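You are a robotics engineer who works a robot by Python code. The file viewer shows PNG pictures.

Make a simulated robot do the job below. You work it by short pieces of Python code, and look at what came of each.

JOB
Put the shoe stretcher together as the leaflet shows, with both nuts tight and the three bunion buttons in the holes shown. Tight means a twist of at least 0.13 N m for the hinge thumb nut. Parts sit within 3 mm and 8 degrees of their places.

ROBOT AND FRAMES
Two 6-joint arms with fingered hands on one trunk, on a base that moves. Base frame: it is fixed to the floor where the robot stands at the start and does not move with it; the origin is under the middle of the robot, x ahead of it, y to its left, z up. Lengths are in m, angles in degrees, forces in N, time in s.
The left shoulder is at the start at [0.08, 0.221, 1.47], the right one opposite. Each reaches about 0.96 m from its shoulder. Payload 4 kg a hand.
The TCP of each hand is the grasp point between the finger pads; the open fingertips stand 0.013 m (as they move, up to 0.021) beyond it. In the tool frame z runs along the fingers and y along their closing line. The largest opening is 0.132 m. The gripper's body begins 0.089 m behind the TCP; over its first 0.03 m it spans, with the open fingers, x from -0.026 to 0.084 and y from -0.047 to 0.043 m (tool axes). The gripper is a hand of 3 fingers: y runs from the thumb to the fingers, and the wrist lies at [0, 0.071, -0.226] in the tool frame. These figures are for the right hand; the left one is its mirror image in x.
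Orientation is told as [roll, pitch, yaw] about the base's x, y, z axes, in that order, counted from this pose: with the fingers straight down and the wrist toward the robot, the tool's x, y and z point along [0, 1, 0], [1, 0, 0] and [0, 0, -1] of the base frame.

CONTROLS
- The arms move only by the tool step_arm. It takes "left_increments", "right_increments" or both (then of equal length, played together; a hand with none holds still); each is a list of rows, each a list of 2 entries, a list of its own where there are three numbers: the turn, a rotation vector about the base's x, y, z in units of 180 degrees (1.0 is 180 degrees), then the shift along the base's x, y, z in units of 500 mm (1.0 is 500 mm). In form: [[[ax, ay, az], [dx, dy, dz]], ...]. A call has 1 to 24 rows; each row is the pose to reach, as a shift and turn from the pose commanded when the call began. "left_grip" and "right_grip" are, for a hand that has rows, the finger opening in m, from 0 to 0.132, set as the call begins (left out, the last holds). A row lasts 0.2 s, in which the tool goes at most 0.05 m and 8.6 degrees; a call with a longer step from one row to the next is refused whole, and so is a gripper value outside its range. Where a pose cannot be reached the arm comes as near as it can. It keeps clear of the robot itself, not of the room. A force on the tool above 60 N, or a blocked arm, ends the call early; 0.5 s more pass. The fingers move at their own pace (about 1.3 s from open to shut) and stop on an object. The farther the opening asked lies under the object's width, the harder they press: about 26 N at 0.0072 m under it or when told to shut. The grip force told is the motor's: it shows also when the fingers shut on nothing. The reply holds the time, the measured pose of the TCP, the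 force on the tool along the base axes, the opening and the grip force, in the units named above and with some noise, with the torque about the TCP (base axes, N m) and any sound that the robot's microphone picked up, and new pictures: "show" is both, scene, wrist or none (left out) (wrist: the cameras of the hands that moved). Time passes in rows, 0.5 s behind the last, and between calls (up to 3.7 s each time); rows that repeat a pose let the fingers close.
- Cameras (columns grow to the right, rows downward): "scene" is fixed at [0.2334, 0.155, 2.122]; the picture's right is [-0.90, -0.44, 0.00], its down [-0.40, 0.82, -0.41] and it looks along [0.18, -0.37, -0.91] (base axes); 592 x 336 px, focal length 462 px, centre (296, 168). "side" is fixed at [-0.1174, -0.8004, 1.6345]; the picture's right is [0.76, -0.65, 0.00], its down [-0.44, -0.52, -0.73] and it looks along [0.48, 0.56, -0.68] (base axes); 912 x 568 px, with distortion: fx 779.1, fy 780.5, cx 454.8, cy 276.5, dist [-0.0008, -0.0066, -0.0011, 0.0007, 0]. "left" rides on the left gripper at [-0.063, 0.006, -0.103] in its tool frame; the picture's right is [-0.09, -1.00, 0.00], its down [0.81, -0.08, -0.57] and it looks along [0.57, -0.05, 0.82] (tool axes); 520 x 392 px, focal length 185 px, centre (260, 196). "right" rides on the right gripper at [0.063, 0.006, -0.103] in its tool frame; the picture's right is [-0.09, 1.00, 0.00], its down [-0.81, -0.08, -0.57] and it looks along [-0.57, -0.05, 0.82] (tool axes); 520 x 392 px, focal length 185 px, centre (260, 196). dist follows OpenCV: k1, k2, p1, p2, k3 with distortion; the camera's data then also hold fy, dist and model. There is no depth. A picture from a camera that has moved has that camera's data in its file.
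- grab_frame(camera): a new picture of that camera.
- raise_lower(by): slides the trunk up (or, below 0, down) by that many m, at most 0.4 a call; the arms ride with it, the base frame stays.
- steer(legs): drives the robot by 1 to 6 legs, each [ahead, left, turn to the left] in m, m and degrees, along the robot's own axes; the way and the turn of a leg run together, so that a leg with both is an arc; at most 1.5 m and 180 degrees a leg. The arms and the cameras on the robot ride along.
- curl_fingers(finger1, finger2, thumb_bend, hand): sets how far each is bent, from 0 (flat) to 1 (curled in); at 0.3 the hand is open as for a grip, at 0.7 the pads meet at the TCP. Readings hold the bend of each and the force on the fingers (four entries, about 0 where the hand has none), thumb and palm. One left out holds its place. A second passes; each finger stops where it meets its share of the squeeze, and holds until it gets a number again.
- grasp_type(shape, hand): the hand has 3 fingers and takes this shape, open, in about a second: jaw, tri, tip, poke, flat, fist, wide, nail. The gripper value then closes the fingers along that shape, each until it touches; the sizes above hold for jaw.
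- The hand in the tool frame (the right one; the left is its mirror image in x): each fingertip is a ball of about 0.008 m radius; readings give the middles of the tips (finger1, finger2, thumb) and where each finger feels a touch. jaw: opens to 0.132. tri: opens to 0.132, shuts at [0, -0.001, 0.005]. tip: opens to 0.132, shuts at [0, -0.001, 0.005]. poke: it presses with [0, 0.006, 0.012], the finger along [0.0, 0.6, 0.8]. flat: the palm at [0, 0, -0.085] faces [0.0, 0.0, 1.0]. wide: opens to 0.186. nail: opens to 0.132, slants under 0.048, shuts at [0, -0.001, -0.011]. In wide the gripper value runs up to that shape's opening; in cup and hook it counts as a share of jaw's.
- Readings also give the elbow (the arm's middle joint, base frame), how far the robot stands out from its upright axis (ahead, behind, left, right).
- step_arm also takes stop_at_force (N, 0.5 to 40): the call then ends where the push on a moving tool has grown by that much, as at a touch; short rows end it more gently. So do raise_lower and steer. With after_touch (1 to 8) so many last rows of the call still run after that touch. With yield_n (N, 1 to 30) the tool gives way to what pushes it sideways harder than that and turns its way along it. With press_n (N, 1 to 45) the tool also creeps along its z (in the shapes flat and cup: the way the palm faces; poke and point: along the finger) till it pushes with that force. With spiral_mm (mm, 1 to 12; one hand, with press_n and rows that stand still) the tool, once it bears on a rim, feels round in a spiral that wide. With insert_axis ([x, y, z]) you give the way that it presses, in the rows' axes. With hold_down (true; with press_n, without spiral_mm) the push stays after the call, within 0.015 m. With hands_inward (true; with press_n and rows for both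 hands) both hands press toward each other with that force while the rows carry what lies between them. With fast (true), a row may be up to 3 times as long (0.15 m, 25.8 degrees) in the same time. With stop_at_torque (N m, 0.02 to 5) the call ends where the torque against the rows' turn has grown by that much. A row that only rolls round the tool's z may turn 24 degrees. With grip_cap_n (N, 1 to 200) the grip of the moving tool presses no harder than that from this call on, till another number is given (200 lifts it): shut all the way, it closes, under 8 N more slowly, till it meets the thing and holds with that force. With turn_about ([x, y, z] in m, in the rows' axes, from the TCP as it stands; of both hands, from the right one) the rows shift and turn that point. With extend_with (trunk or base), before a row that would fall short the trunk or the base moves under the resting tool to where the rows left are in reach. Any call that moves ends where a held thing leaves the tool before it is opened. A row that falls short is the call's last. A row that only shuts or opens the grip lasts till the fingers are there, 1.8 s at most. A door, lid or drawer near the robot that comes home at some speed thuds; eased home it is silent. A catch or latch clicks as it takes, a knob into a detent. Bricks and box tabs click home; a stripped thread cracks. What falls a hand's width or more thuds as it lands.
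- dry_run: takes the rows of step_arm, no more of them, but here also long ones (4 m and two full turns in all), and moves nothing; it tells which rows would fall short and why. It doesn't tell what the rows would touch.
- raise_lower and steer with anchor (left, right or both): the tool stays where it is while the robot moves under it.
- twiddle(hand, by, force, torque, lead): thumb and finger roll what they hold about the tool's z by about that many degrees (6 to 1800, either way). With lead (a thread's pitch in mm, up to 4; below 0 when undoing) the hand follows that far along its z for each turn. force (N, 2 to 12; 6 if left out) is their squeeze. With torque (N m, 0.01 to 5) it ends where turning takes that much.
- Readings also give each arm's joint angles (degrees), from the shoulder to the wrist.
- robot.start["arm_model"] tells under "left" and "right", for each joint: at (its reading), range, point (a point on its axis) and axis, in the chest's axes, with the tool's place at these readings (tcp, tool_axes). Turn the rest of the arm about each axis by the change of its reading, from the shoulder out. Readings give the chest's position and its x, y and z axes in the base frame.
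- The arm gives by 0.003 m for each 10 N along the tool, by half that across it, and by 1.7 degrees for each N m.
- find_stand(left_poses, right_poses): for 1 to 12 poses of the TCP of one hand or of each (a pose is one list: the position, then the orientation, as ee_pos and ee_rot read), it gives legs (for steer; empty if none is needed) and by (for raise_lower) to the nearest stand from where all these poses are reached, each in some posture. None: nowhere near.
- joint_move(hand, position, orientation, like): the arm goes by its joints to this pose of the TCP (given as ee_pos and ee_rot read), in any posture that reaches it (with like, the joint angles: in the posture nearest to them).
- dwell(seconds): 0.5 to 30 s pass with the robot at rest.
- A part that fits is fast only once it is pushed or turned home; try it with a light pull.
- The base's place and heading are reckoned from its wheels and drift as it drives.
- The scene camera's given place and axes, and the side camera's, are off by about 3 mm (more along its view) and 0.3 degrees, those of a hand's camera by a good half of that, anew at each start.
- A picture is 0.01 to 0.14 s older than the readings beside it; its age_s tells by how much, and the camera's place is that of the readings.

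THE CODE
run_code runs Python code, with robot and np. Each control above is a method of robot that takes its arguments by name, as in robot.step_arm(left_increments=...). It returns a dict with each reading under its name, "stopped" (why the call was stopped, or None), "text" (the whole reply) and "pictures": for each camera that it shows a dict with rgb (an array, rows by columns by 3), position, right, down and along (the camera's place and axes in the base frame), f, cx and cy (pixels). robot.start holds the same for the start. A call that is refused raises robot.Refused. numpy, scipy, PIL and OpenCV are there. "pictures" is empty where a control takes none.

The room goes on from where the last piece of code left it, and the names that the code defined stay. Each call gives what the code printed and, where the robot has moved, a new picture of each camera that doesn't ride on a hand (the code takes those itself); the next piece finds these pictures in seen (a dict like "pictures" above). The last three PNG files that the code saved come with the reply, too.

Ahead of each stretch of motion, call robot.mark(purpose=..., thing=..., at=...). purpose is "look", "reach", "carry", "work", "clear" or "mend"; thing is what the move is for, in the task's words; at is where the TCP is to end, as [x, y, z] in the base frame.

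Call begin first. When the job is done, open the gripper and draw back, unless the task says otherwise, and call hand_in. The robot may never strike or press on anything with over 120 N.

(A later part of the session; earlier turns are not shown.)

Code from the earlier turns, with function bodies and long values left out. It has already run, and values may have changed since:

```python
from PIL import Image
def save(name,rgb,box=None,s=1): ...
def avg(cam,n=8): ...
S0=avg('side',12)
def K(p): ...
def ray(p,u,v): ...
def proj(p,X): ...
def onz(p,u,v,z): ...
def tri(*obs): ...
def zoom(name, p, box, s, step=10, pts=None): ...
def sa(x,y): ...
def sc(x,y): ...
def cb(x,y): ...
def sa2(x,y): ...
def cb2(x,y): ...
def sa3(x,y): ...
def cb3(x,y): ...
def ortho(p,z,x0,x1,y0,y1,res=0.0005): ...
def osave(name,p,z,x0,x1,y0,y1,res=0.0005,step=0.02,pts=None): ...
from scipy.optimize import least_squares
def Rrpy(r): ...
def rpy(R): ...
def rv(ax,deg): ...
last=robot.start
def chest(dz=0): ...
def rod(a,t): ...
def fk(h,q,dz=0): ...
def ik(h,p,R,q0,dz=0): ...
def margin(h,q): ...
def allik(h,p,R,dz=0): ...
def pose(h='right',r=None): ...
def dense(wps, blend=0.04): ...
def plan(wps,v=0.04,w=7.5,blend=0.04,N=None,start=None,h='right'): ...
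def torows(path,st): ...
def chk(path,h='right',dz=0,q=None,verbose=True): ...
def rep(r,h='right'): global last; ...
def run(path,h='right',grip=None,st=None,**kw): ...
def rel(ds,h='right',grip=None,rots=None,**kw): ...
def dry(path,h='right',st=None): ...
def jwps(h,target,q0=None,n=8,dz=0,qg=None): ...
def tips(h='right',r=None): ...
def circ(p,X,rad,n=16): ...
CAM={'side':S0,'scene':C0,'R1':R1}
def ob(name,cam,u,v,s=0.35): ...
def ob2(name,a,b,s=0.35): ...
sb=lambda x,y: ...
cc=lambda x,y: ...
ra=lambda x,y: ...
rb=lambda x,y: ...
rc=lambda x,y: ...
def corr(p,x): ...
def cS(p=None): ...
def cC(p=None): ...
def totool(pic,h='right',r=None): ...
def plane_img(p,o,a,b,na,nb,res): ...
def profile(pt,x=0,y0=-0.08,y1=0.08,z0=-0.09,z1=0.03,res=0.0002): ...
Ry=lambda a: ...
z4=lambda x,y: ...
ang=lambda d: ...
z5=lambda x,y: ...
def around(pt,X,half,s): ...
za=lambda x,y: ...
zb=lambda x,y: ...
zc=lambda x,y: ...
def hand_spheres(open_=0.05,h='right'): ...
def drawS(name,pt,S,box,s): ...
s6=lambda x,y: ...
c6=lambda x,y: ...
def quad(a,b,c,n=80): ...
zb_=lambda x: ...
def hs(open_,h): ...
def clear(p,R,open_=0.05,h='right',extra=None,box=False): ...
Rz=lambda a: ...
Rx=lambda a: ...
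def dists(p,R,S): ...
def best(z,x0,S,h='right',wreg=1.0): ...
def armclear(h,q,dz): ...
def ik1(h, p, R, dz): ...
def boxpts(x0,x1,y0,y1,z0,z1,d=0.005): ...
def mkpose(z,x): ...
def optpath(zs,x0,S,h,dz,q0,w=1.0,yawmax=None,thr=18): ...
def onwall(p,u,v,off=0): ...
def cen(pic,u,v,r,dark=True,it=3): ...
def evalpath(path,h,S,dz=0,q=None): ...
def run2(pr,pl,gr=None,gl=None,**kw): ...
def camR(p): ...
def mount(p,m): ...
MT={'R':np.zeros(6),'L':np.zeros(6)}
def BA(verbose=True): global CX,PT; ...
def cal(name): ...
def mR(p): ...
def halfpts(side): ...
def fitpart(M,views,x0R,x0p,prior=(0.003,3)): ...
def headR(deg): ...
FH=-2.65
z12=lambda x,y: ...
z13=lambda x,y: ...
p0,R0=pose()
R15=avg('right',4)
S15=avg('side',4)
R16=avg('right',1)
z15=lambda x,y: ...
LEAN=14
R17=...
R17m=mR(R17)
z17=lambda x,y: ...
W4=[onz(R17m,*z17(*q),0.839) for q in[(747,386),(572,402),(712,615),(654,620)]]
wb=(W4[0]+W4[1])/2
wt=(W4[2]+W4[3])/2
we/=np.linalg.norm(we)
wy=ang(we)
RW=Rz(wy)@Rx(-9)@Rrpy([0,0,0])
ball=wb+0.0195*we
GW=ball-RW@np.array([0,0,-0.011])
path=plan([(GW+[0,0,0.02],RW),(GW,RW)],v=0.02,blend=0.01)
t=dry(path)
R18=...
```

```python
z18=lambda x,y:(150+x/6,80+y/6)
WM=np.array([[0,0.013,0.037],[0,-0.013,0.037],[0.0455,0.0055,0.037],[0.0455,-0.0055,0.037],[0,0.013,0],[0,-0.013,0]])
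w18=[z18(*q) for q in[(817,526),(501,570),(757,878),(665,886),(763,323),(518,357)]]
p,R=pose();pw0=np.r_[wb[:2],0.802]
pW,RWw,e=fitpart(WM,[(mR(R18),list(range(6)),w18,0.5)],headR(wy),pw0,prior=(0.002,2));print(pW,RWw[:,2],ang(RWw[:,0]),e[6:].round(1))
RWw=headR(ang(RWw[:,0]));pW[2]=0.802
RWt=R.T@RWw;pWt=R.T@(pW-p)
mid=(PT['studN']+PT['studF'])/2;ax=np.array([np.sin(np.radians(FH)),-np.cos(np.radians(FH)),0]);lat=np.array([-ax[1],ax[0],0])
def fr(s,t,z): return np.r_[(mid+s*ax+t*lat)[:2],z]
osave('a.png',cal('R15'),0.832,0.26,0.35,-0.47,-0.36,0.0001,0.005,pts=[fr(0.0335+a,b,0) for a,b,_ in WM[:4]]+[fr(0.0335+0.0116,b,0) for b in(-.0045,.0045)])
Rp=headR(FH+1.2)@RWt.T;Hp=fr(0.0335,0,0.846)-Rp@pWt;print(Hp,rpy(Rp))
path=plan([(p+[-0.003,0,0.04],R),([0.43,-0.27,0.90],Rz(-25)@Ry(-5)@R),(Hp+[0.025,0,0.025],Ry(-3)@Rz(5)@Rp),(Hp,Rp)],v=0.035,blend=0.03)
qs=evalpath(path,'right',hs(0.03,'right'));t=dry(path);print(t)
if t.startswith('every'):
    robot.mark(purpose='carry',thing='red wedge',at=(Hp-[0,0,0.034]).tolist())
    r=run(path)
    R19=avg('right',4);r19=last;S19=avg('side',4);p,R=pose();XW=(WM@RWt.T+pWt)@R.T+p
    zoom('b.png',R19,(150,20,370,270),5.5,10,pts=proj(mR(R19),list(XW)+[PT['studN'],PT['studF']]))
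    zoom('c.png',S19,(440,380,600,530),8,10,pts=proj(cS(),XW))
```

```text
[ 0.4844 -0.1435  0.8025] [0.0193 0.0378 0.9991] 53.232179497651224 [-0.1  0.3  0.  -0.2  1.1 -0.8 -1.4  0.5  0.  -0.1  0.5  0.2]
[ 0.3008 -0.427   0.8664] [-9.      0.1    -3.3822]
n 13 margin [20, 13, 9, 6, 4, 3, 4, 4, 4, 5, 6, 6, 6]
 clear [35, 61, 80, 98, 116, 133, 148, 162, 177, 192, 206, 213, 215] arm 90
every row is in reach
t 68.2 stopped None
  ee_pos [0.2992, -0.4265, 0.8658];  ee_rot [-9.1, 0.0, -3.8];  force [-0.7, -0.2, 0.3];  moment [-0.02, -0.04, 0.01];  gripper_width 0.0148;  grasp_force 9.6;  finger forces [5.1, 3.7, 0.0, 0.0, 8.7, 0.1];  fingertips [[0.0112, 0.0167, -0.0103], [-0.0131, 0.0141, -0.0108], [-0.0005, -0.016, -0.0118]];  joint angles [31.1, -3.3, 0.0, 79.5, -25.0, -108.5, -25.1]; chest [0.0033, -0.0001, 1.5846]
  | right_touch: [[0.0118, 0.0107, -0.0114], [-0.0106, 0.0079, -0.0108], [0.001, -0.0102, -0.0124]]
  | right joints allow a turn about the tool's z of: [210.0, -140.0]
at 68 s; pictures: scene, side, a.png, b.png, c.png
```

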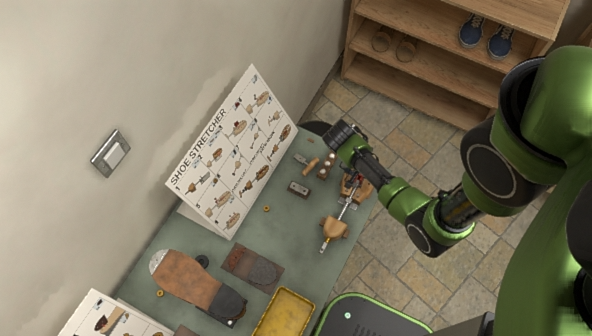

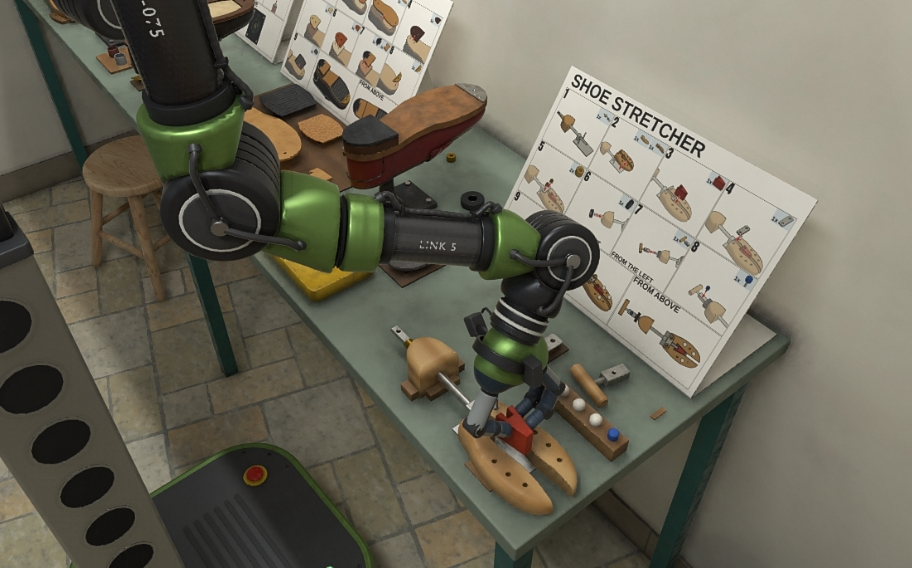

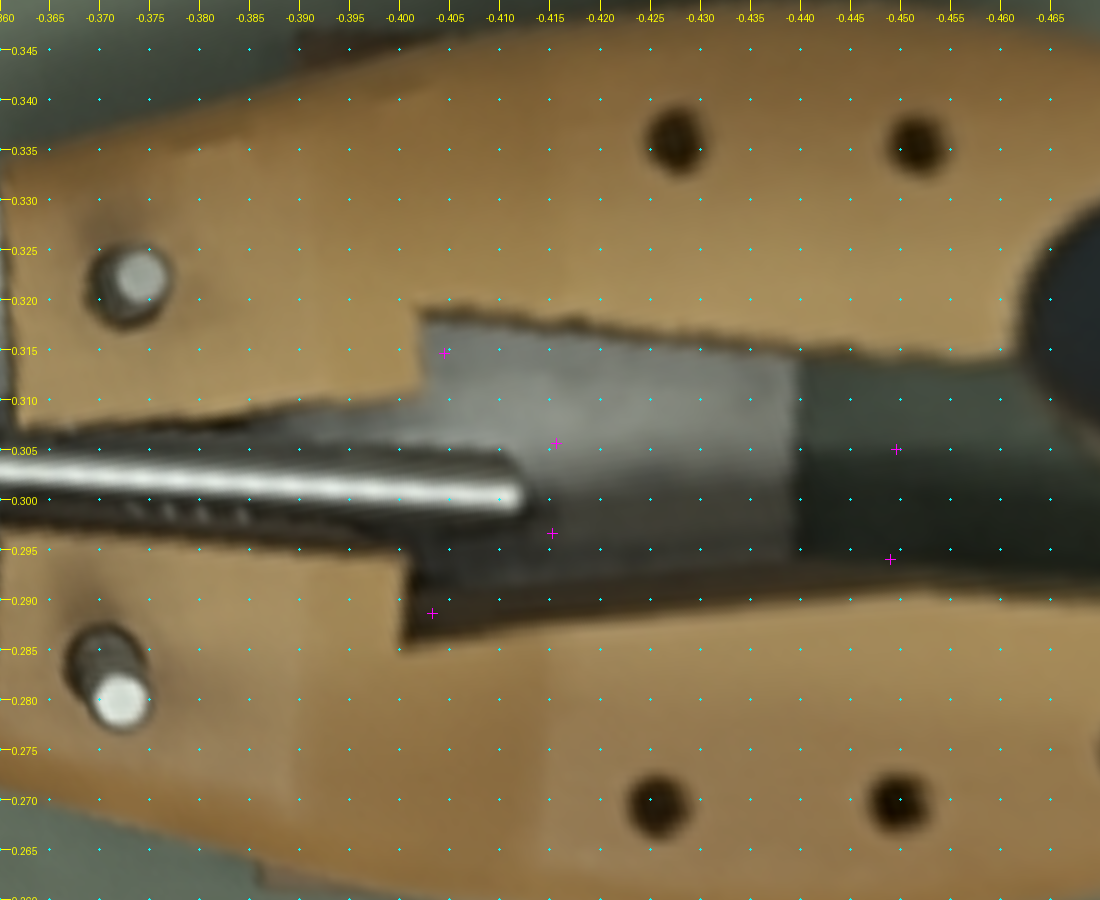

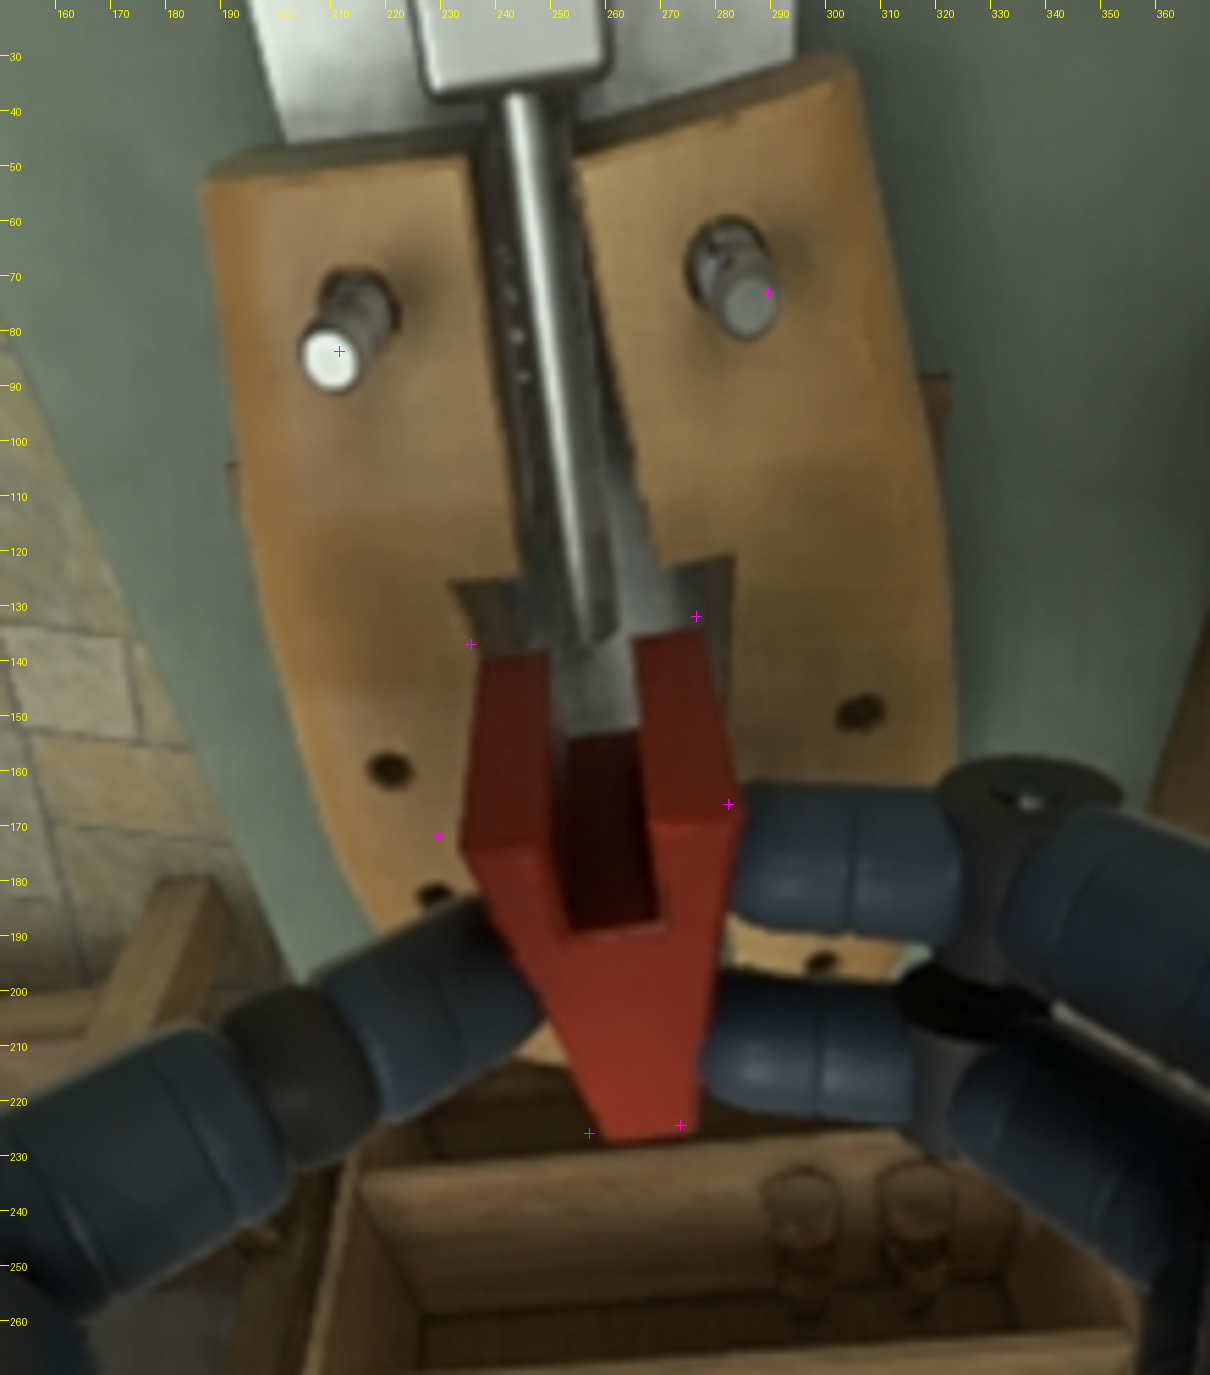

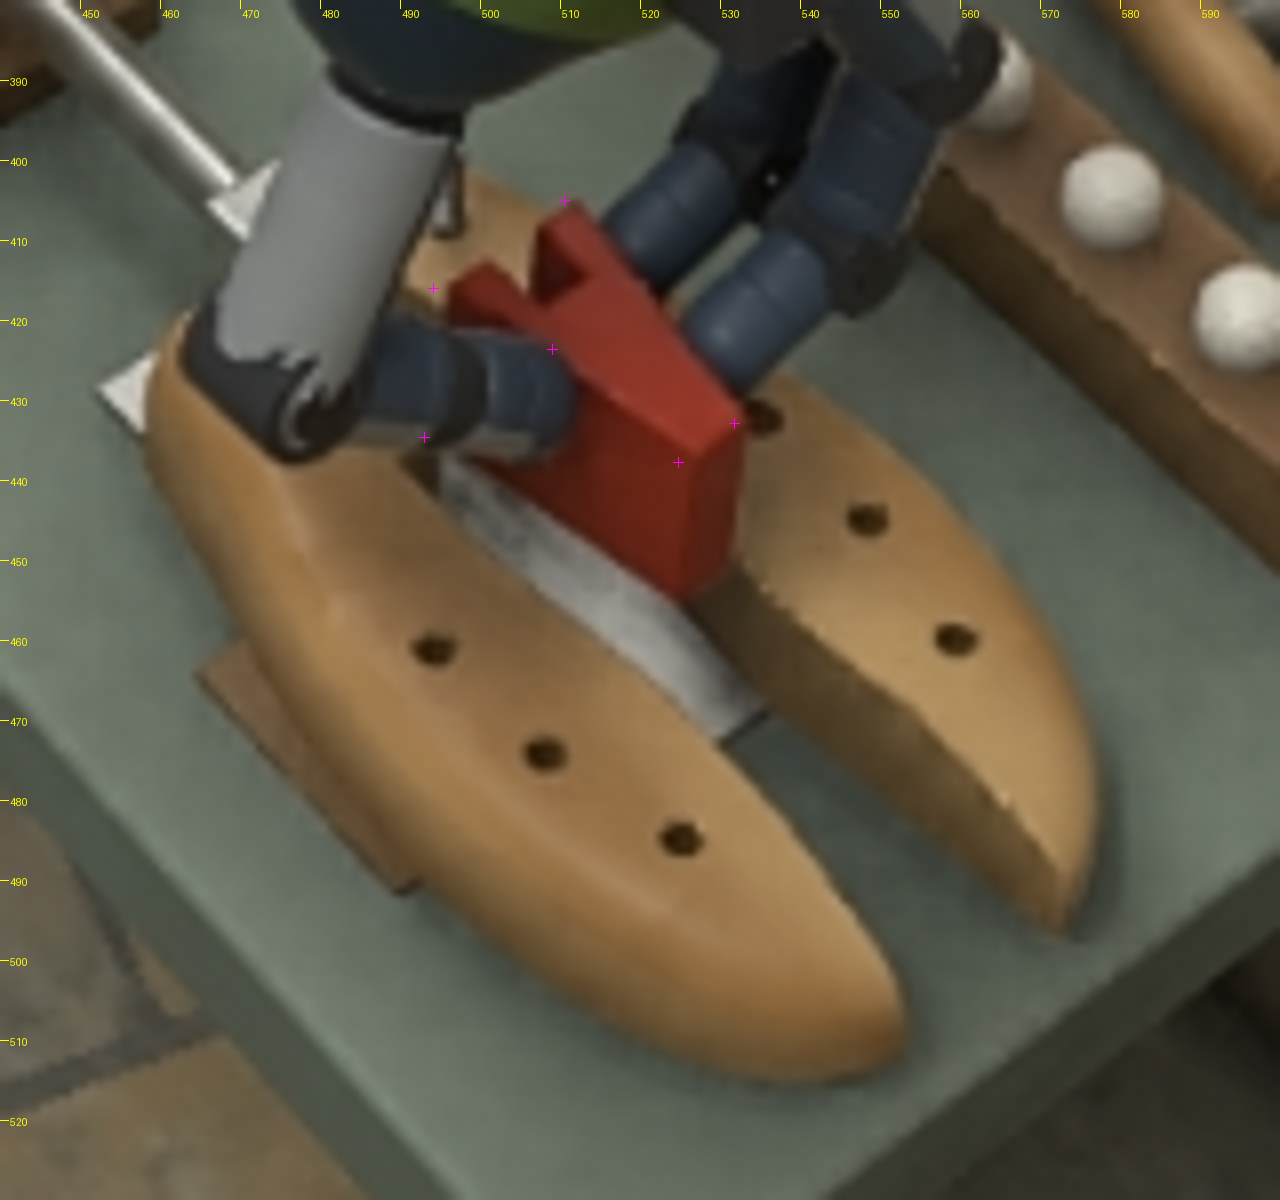

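```python
def reg(pic,obs,h='R',sp=0.001,sr=0.2):
    c0=mount(pic,MT[h]);X=np.array([PT[o[0]] if isinstance(o[0],str) else o[0] for o in obs]);uv=np.array([o[1] for o in obs])
    def f(x): return np.r_[x[:3]/sp,np.degrees(x[3:])/sr,((np.atleast_2d(proj(corr(c0,x),X))-uv)/0.5).ravel()]
    s=least_squares(f,np.zeros(6),x_scale=1e-3);print('reg',(s.x[:3]*1e3).round(1),np.degrees(s.x[3:]).round(2),'res px',(s.fun[6:]*0.5).round(1));return corr(c0,s.x)
z19=lambda x,y:(150+x/5.5,20+y/5.5)
c19=reg(R19,[('studN',cen(R19,*z19(330,361),8,False)),('studF',z19(749,309)),('An1',cen(R19,*z19(390,771),7)),('Bo1',cen(R19,*z19(861,713),7))])
w19=[z19(*q) for q in[(745,817),(461,848),(698,1135),(607,1141),(704,628),(482,655)]]
s19=[(440+x/8,380+y/8) for x,y in[(578,201),(448,286),(747,418),(692,449)]]
pW,RWw,e=fitpart(WM,[(c19,list(range(6)),w19,0.6),(cS(),[0,1,2,3],s19,0.5)],R@RWt,p+R@pWt,prior=(0.003,3));print(pW,RWw[:,2],ang(RWw[:,0]),e[6:].round(1))
print('rod end seen',onz(c19,*z19(590,640),0.8285),'rod mid',onz(c19,*z19(540,200),0.8275),fr(0.0425,0,0))
tgt=fr(0.0328,0,pW[2]);c=tgt-pW;fix=np.degrees(np.cross(RWw[:,2],[0,0,1]))+[0,0,FH+0.6-ang(RWw[:,0])];print(c*1e3,fix)
low=((tips()-pW)@RWw)[:,2].min()-0.008;print('lowest finger over the wedge bottom',low)
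```

```text
reg [1.3 0.8 0.8] [ 0.04  0.   -0.02] res px [ 0.   0.5  0.5 -0.6 -0.4 -0.  -0.3  0.2]
[ 0.3023 -0.4045  0.8457] [0.0122 0.0081 0.9999] -1.6243281022555673 [-0.3 -1.  -0.8  0.1 -1.  -1.1 -0.9 -0.2  0.1  0.2  0.4  1.   0.8 -1.5  0.6 -1.1  1.4 -0.8  1.2  1.1]
rod end seen [ 0.3007 -0.4123  0.8285] rod mid [ 0.3035 -0.3649  0.8275] [ 0.3013 -0.4129  0.    ]
[-0.6212  1.3257  0.    ] [ 0.4648 -0.6987 -0.4257]
lowest finger over the wedge bottom 0.020634948008769072
at 68 s; pictures: none, as the robot has not moved
```

```python
c[2]=0
zs_=(0.004,0.009,0.014,0.019,0.024,0.028,0.031,0.0325)
r=rel([c+[0,0,-z] for z in zs_],rots=[fix]*len(zs_),turn_about=(pW-p).tolist(),stop_at_force=2.5)
R20=avg('right',2);zoom('a.png',R20,(150,20,370,270),4,10)
```

```text
t 70.8 stopped None
  ee_pos [0.3004, -0.4274, 0.833];  ee_rot [-8.6, -0.8, -3.8];  force [-0.7, 0.1, 0.2];  moment [0.01, 0.0, -0.01];  gripper_width 0.0148;  grasp_force 10.0;  finger forces [5.4, 3.4, 0.0, 0.0, 9.3, 0.1];  fingertips [[0.0112, 0.0167, -0.0103], [-0.0131, 0.0141, -0.0108], [-0.0005, -0.016, -0.0118]];  joint angles [31.4, -1.5, 0.0, 72.0, -23.8, -102.7, -22.9]; chest [0.0033, -0.0002, 1.5846]
  | right_touch: [[0.0117, 0.0114, -0.011], [-0.011, 0.0082, -0.0115], [0.0009, -0.0097, -0.0114]]
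  | right joints allow a turn about the tool's z of: [200.0, -130.0]
at 71 s; pictures: scene, side, a.png
```

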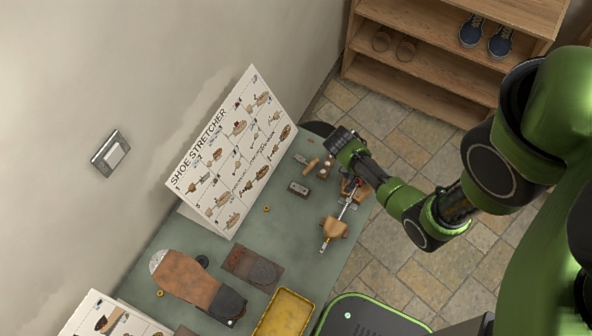

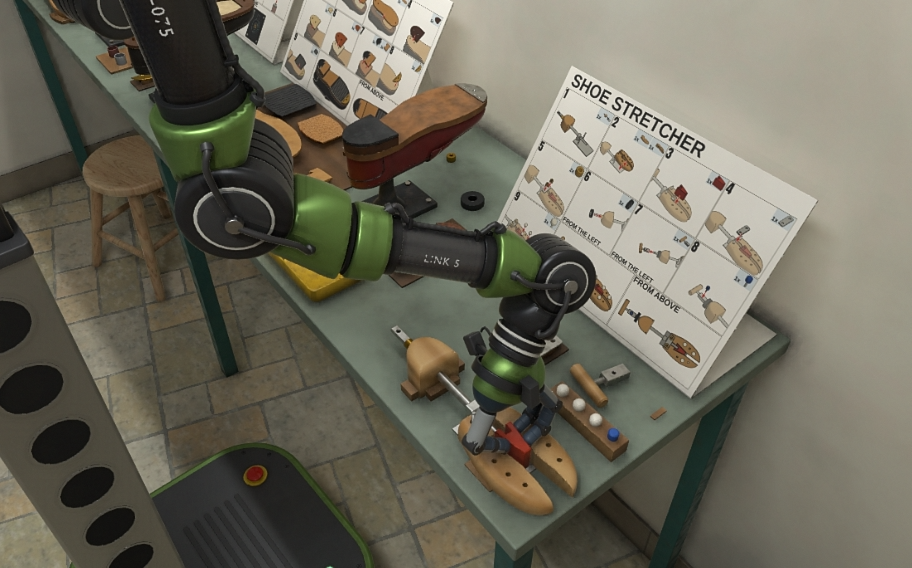

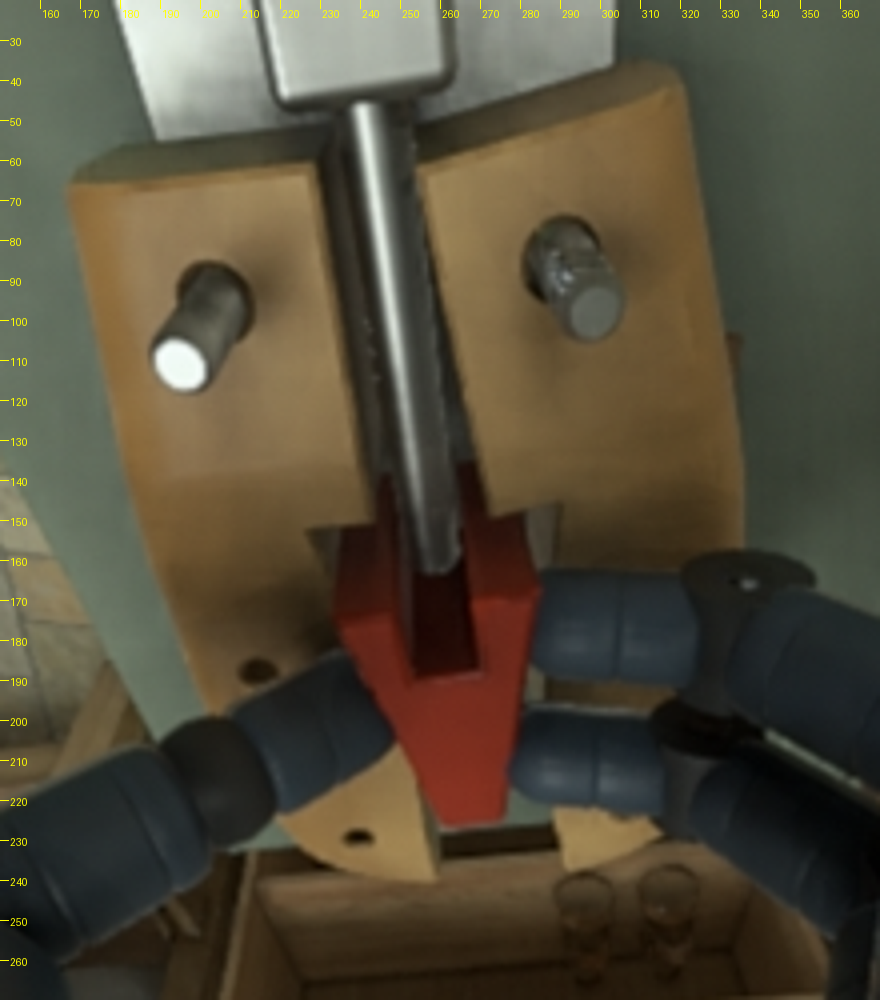

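```python
p0,R0=pose();RS=Rrpy([-2,0,FH]);PS=fr(0.068,0,0.858)
path=[(p0,R0),(p0+[0,0,0.002],R0)]+plan([(PS,RS)],v=0.015,start=(p0+[0,0,0.002],R0))
robot.mark(purpose='clear',thing='red wedge',at=PS.tolist())
r=run(path,grip=0.034)
R21=avg('right',4);r21=last;S21=avg('side',4);zoom('a.png',R21,(130,0,390,260),5,10);zoom('b.png',S21,(440,380,600,530),8,10)
```

```text
t 73.3 stopped None
  ee_pos [0.2989, -0.4363, 0.8582];  ee_rot [-1.8, -0.1, -2.9];  force [0.8, -0.3, -0.1];  moment [-0.01, 0.01, 0.03];  gripper_width 0.0343;  grasp_force 0.1;  finger forces [0.0, 0.1, 0.0, 0.0, 0.0, 0.0];  fingertips [[0.0113, 0.0249, -0.0113], [-0.0121, 0.025, -0.0115], [-0.0001, -0.0263, -0.0126]];  joint angles [36.3, -0.1, 0.0, 75.1, -23.1, -107.9, -33.2]; chest [0.0034, -0.0003, 1.5846]
  | right joints allow a turn about the tool's z of: [210.0, -130.0]
at 73 s; pictures: scene, side, a.png, b.png
```

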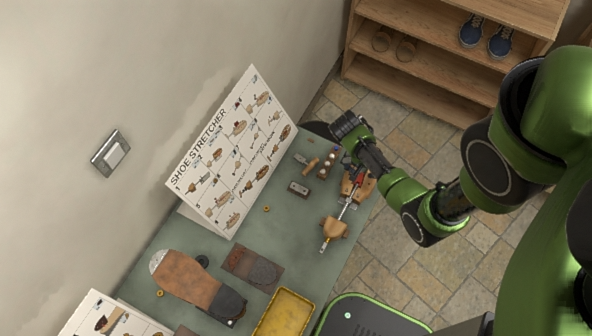

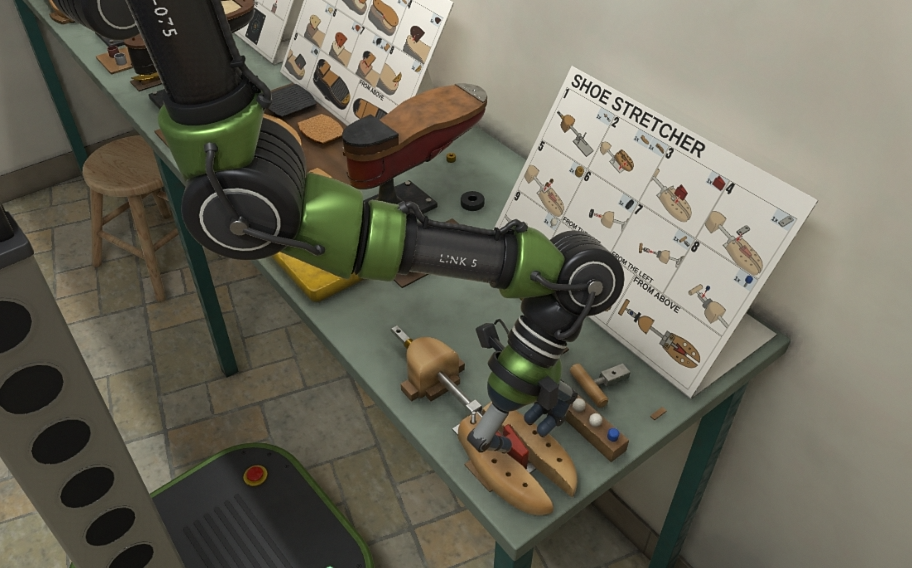

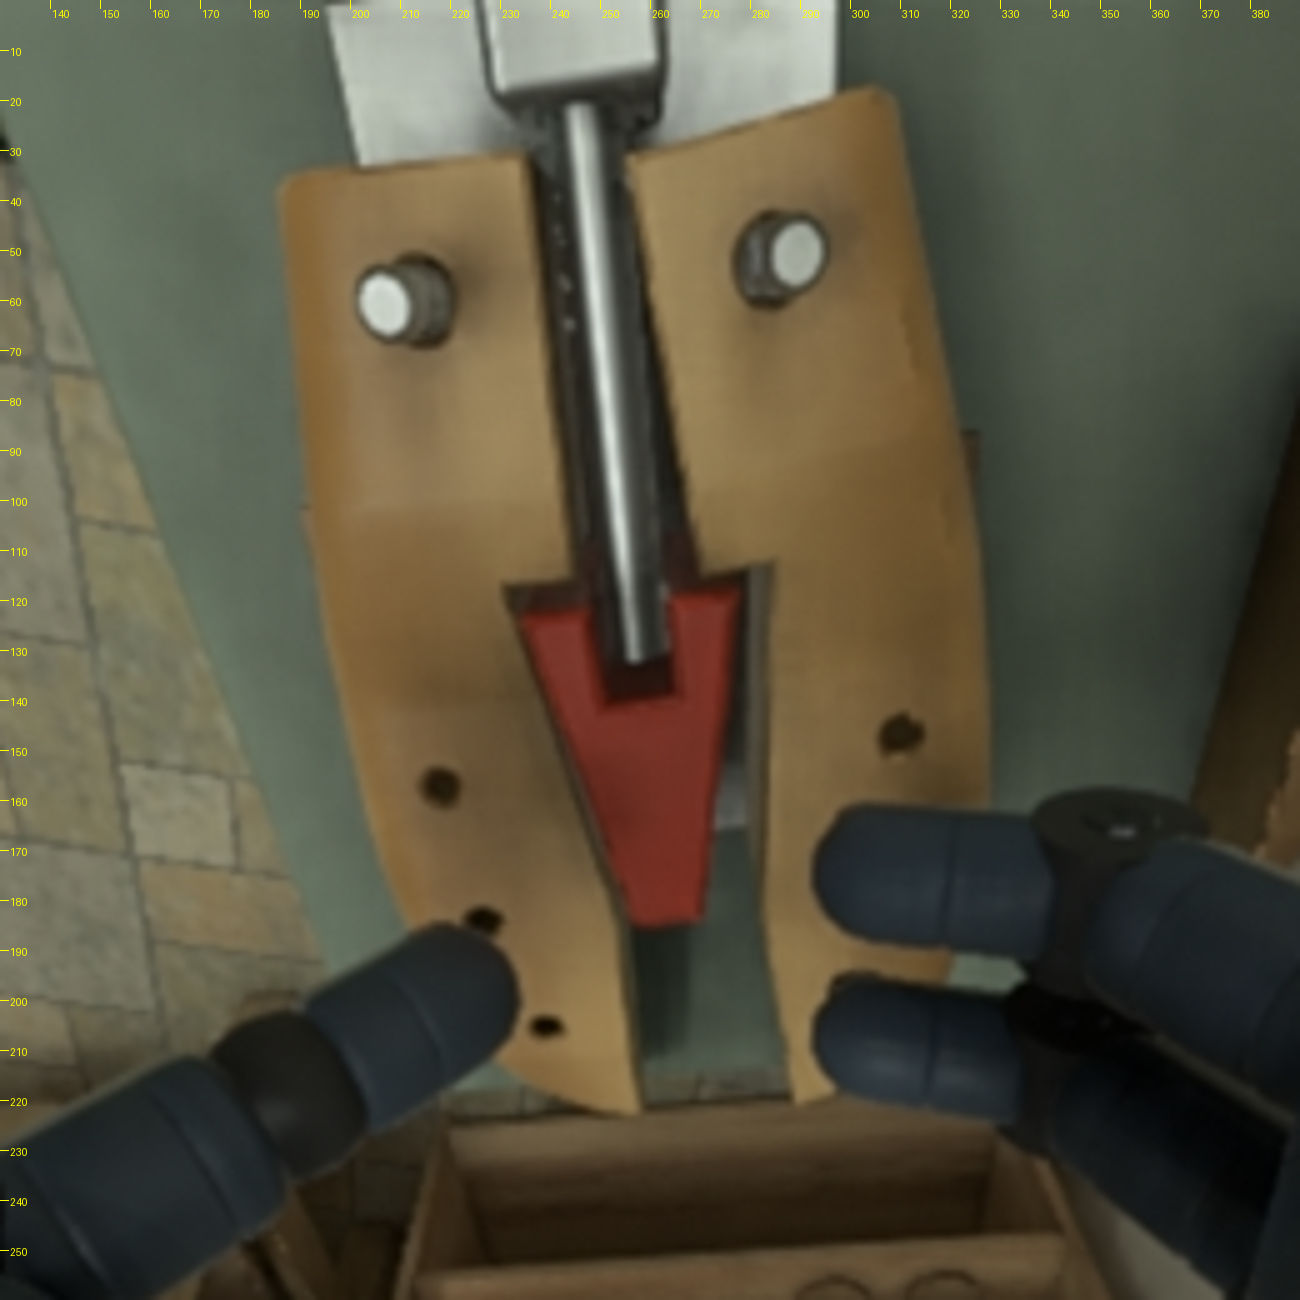

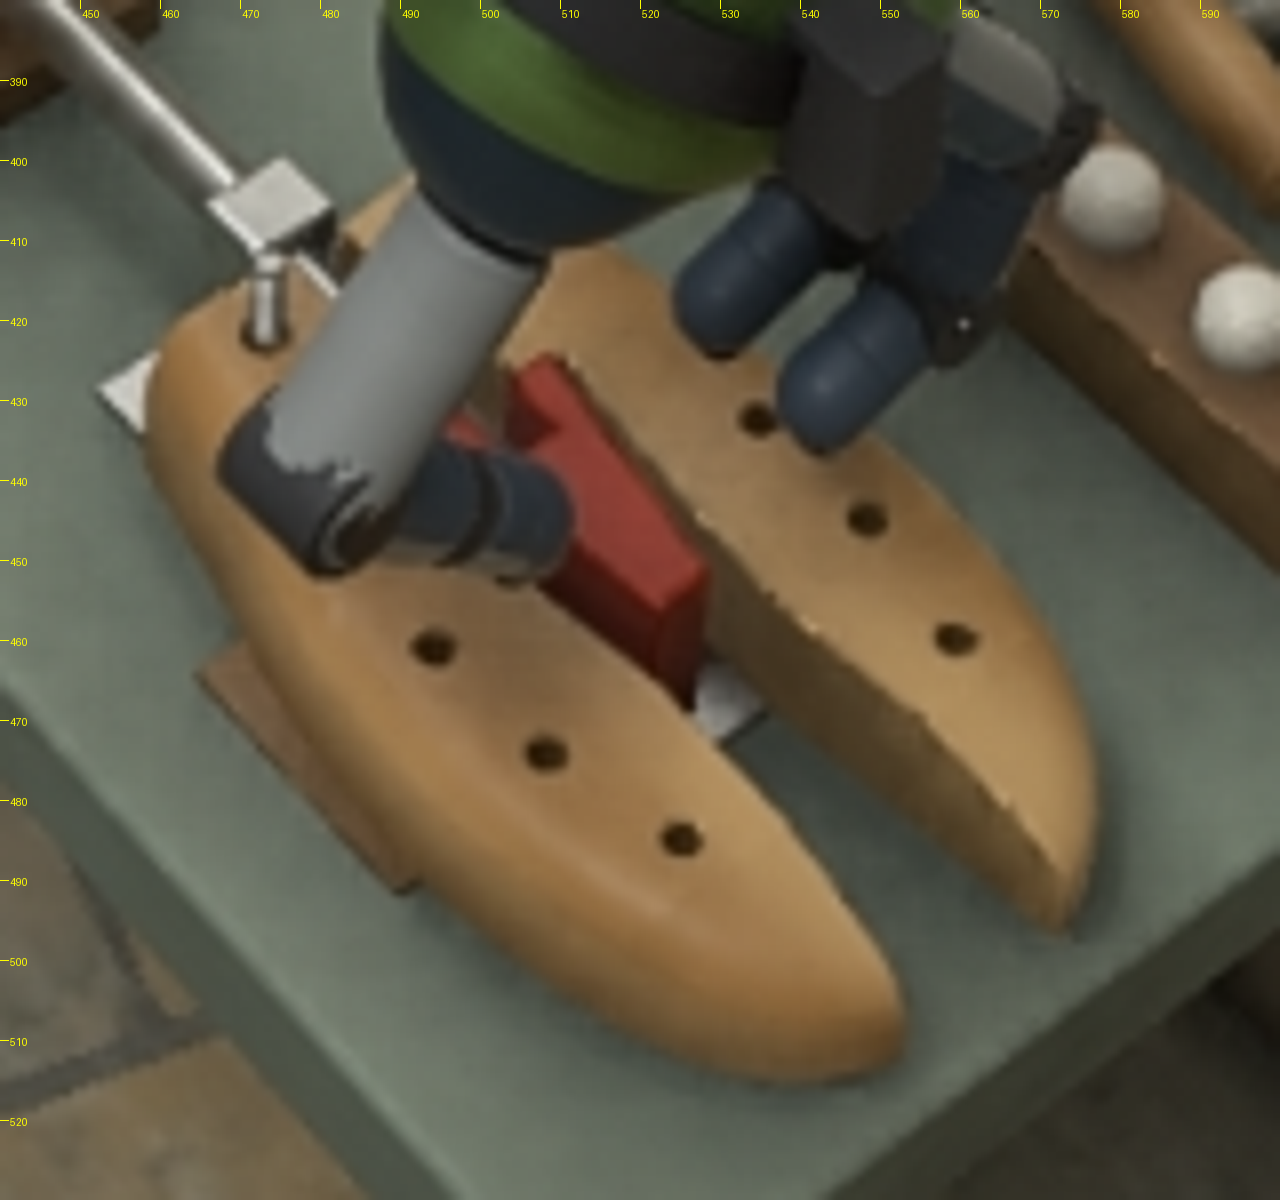

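```python
z21=lambda x,y:(130+x/5,y/5)
c21=reg(R21,[('studN',cen(R21,*z21(385,304),9,False)),('studF',cen(R21,*z21(798,254),9,False)),('An1',cen(R21,*z21(440,786),7)),('An3',cen(R21,*z21(545,1026),5)),('Bo1',cen(R21,*z21(901,734),7))])
off=c21['position']-mR(R21)['position'];p,R=pose();print('true tcp',p+off,'wanted',PS)
print('wedge',[((onz(c21,*z21(*q),0.842)-mid)@np.c_[ax,lat]*1e3).round(1) for q in[(518,615),(741,590),(636,928),(704,922)]])
c=PS-(p+off);c[2]=0
robot.mark(purpose='work',thing='toe halves',at=fr(0.068,0,0.825).tolist())
r=rel([c*0.3+[0,0,0.002],c*0.6+[0,0,0.003],c+[0,0,0.001],c+[0,0,-0.006],c+[0,0,-0.017],c+[0,0,-0.027],c+[0,0,-0.0325]],grip=0.118)
if not r['stopped']:
    r=rel([[0,0,0]],grip=0.0895,grip_cap_n=4)
    R22=avg('right',4);S22=avg('side',4);zoom('a.png',R22,(100,0,420,300),4.3,10)
```

```text
reg [0.1 0.2 0.7] [-0.01  0.07 -0.11] res px [-0.   0.3  0.4 -0.4 -0.2 -0.2  0.   0.1 -0.5  0.2]
true tcp [ 0.299  -0.4361  0.8589] wanted [ 0.3001 -0.4384  0.858 ]
wedge [array([ 31.1, -13.9]), array([30.9, 13.1]), array([77.7, -4.6]), array([77.7,  5.6])]
t 75.0 stopped None
  ee_pos [0.3004, -0.4387, 0.827];  ee_rot [-1.9, 0.0, -2.9];  force [0.5, 0.3, -0.3];  moment [-0.01, -0.02, -0.03];  gripper_width 0.118;  grasp_force 0.0;  finger forces [0.1, 0.1, 0.1, 0.1, 0.1, 0.0];  fingertips [[0.0123, 0.0667, 0.0047], [-0.0122, 0.0669, 0.0045], [0.0005, -0.0684, 0.0039]];  joint angles [36.4, 2.5, 0.0, 66.3, -22.5, -102.1, -30.8]; chest [0.0034, -0.0004, 1.5846]
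  | right joints allow a turn about the tool's z of: [210.0, -130.0]
t 76.3 stopped None
  ee_pos [0.3004, -0.4386, 0.827];  ee_rot [-1.9, 0.0, -2.9];  force [-0.6, 0.3, -0.8];  moment [0.01, 0.01, -0.01];  gripper_width 0.0913;  grasp_force 0.0;  finger forces [0.0, 0.0, 0.1, 0.0, 0.0, 0.0];  fingertips [[0.0113, 0.053, 0.0049], [-0.0124, 0.0527, 0.0042], [0.0005, -0.0539, 0.0049]];  joint angles [36.4, 2.5, 0.0, 66.3, -22.5, -102.1, -30.8]; chest [0.0034, -0.0003, 1.5846]
  | left_mean force: [-0.09, -0.19, 0.04]
  | right_mean force: [-0.01, -0.38, -0.05]
  | right joints allow a turn about the tool's z of: [210.0, -130.0]
at 76 s; pictures: scene, side, a.png
```

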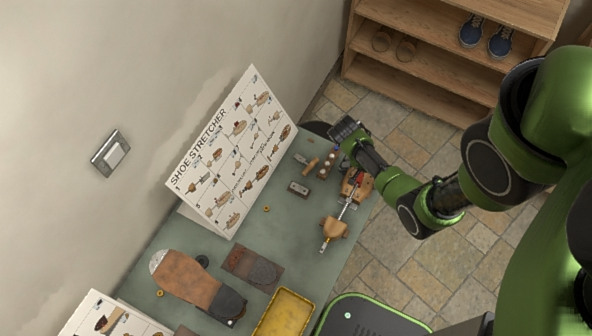

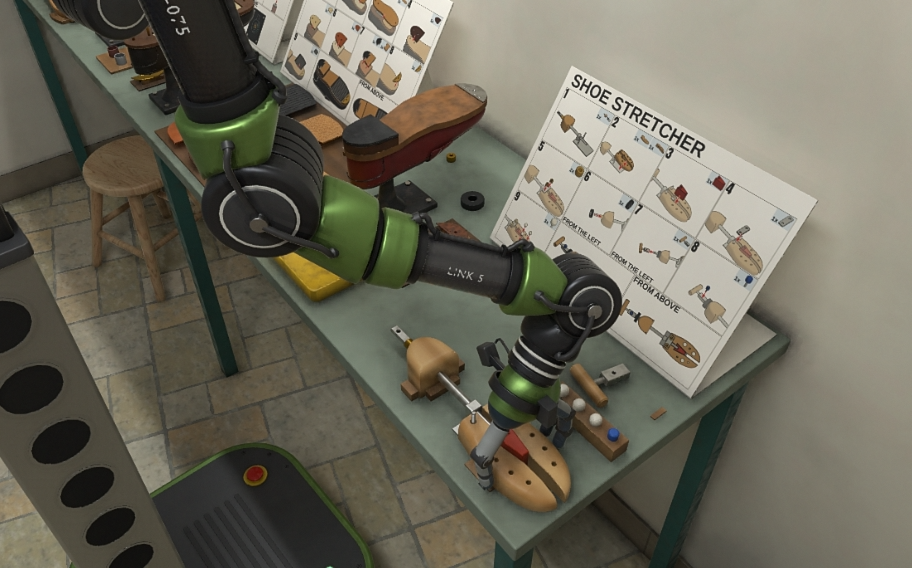

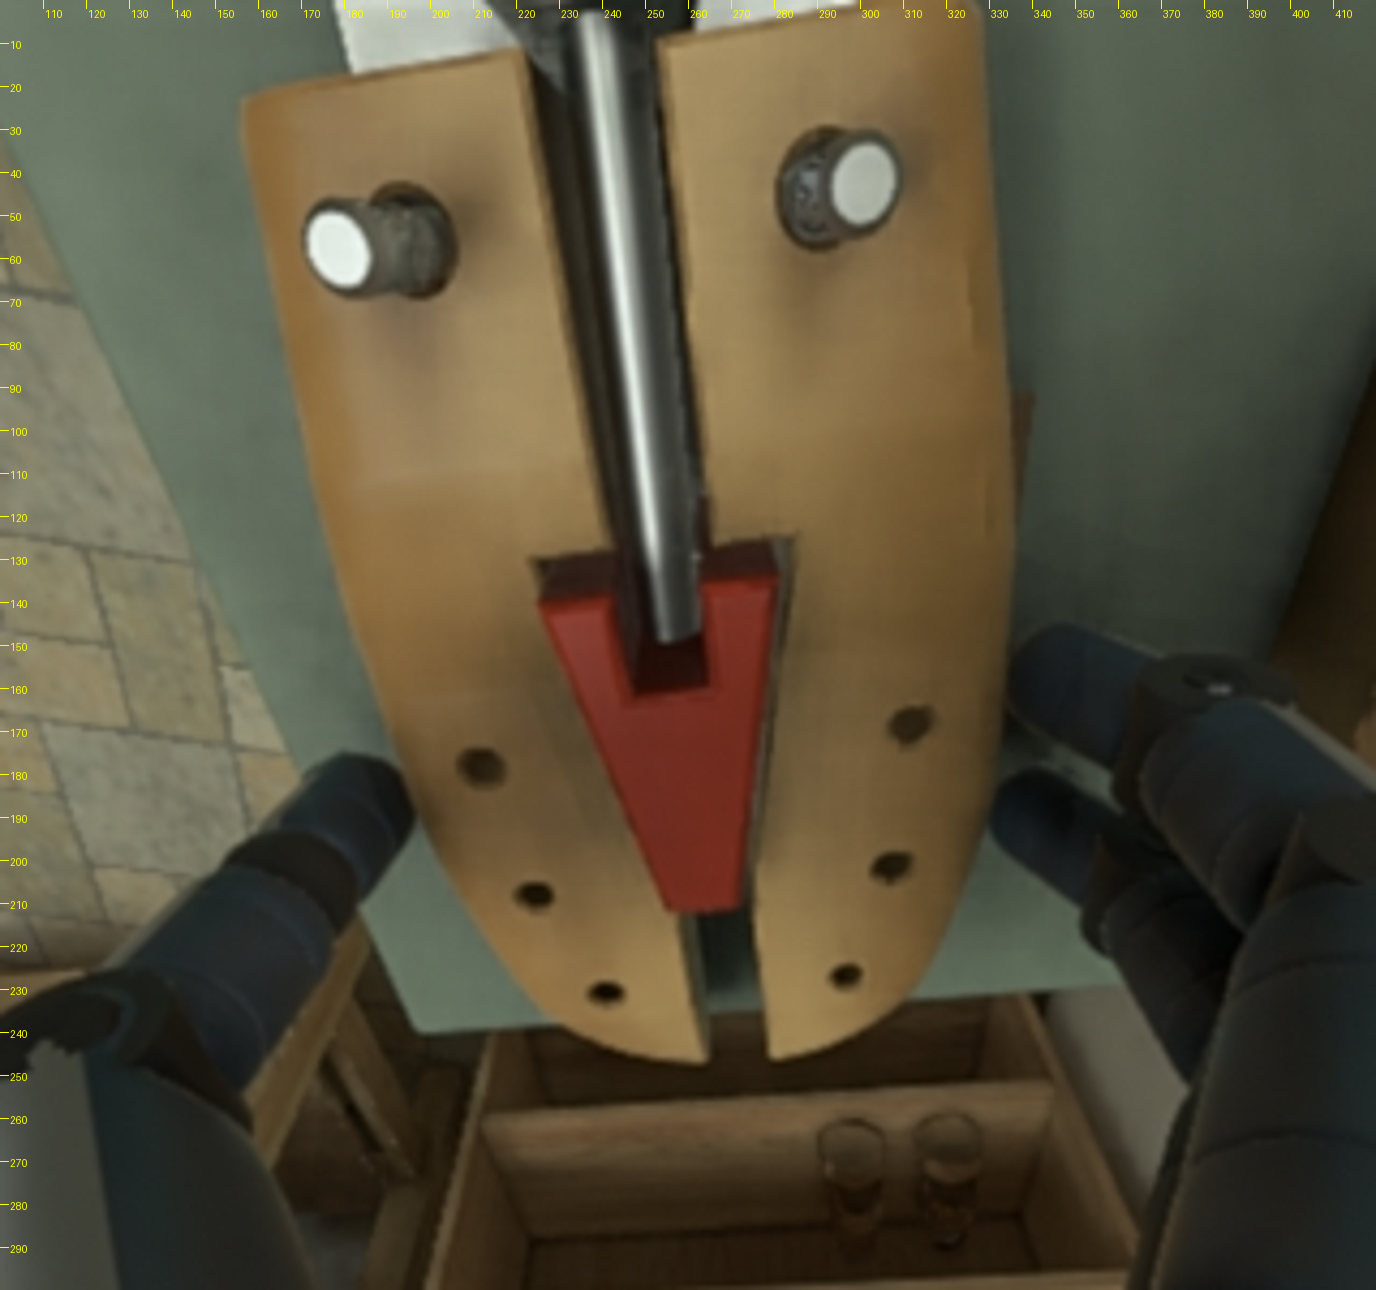

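```python
z22=lambda x,y:(100+x/4.3,y/4.3)
c22=reg(R22,[('studN',cen(R22,*z22(338,248),12,False)),('studF',cen(R22,*z22(864,184),12,False)),('tapeF1',z22(1033,393))])
def fc(X): return ((np.array(X)-mid)@np.c_[ax,lat]*1e3).round(1)
hol=[onz(c22,*cen(R22,*z22(*q),r_),0.832) for q,r_ in[((482,767),8),((534,895),7),((606,992),6),((911,724),8),((891,867),7),((845,975),6)]]
print([fc(h_) for h_ in hol]);print('nominal t',18+12.4,18+11.1,18+4.5)
Image.fromarray(profile(mR(totool(R21,r=r21)),0,-0.07,0.07,-0.07,0.02,0.00015)).save('a.png')
zoom('b.png',S0,(510,325,575,380),16,5)
zoom('c.png',R15,(350,0,470,110),9,10)
```

```text
reg [0.6 0.7 1.1] [0.05 0.09 0.04] res px [-0.2  0.2  0.4 -0.2 -0.3 -0. ]
[array([ 56.8, -28.1]), array([ 80.5, -25.7]), array([103.5, -18.2]), array([55.9, 30.6]), array([80.1, 29.4]), array([103.3,  23. ])]
nominal t 30.4 29.1 22.5
at 76 s; pictures: a.png, b.png, c.png
```

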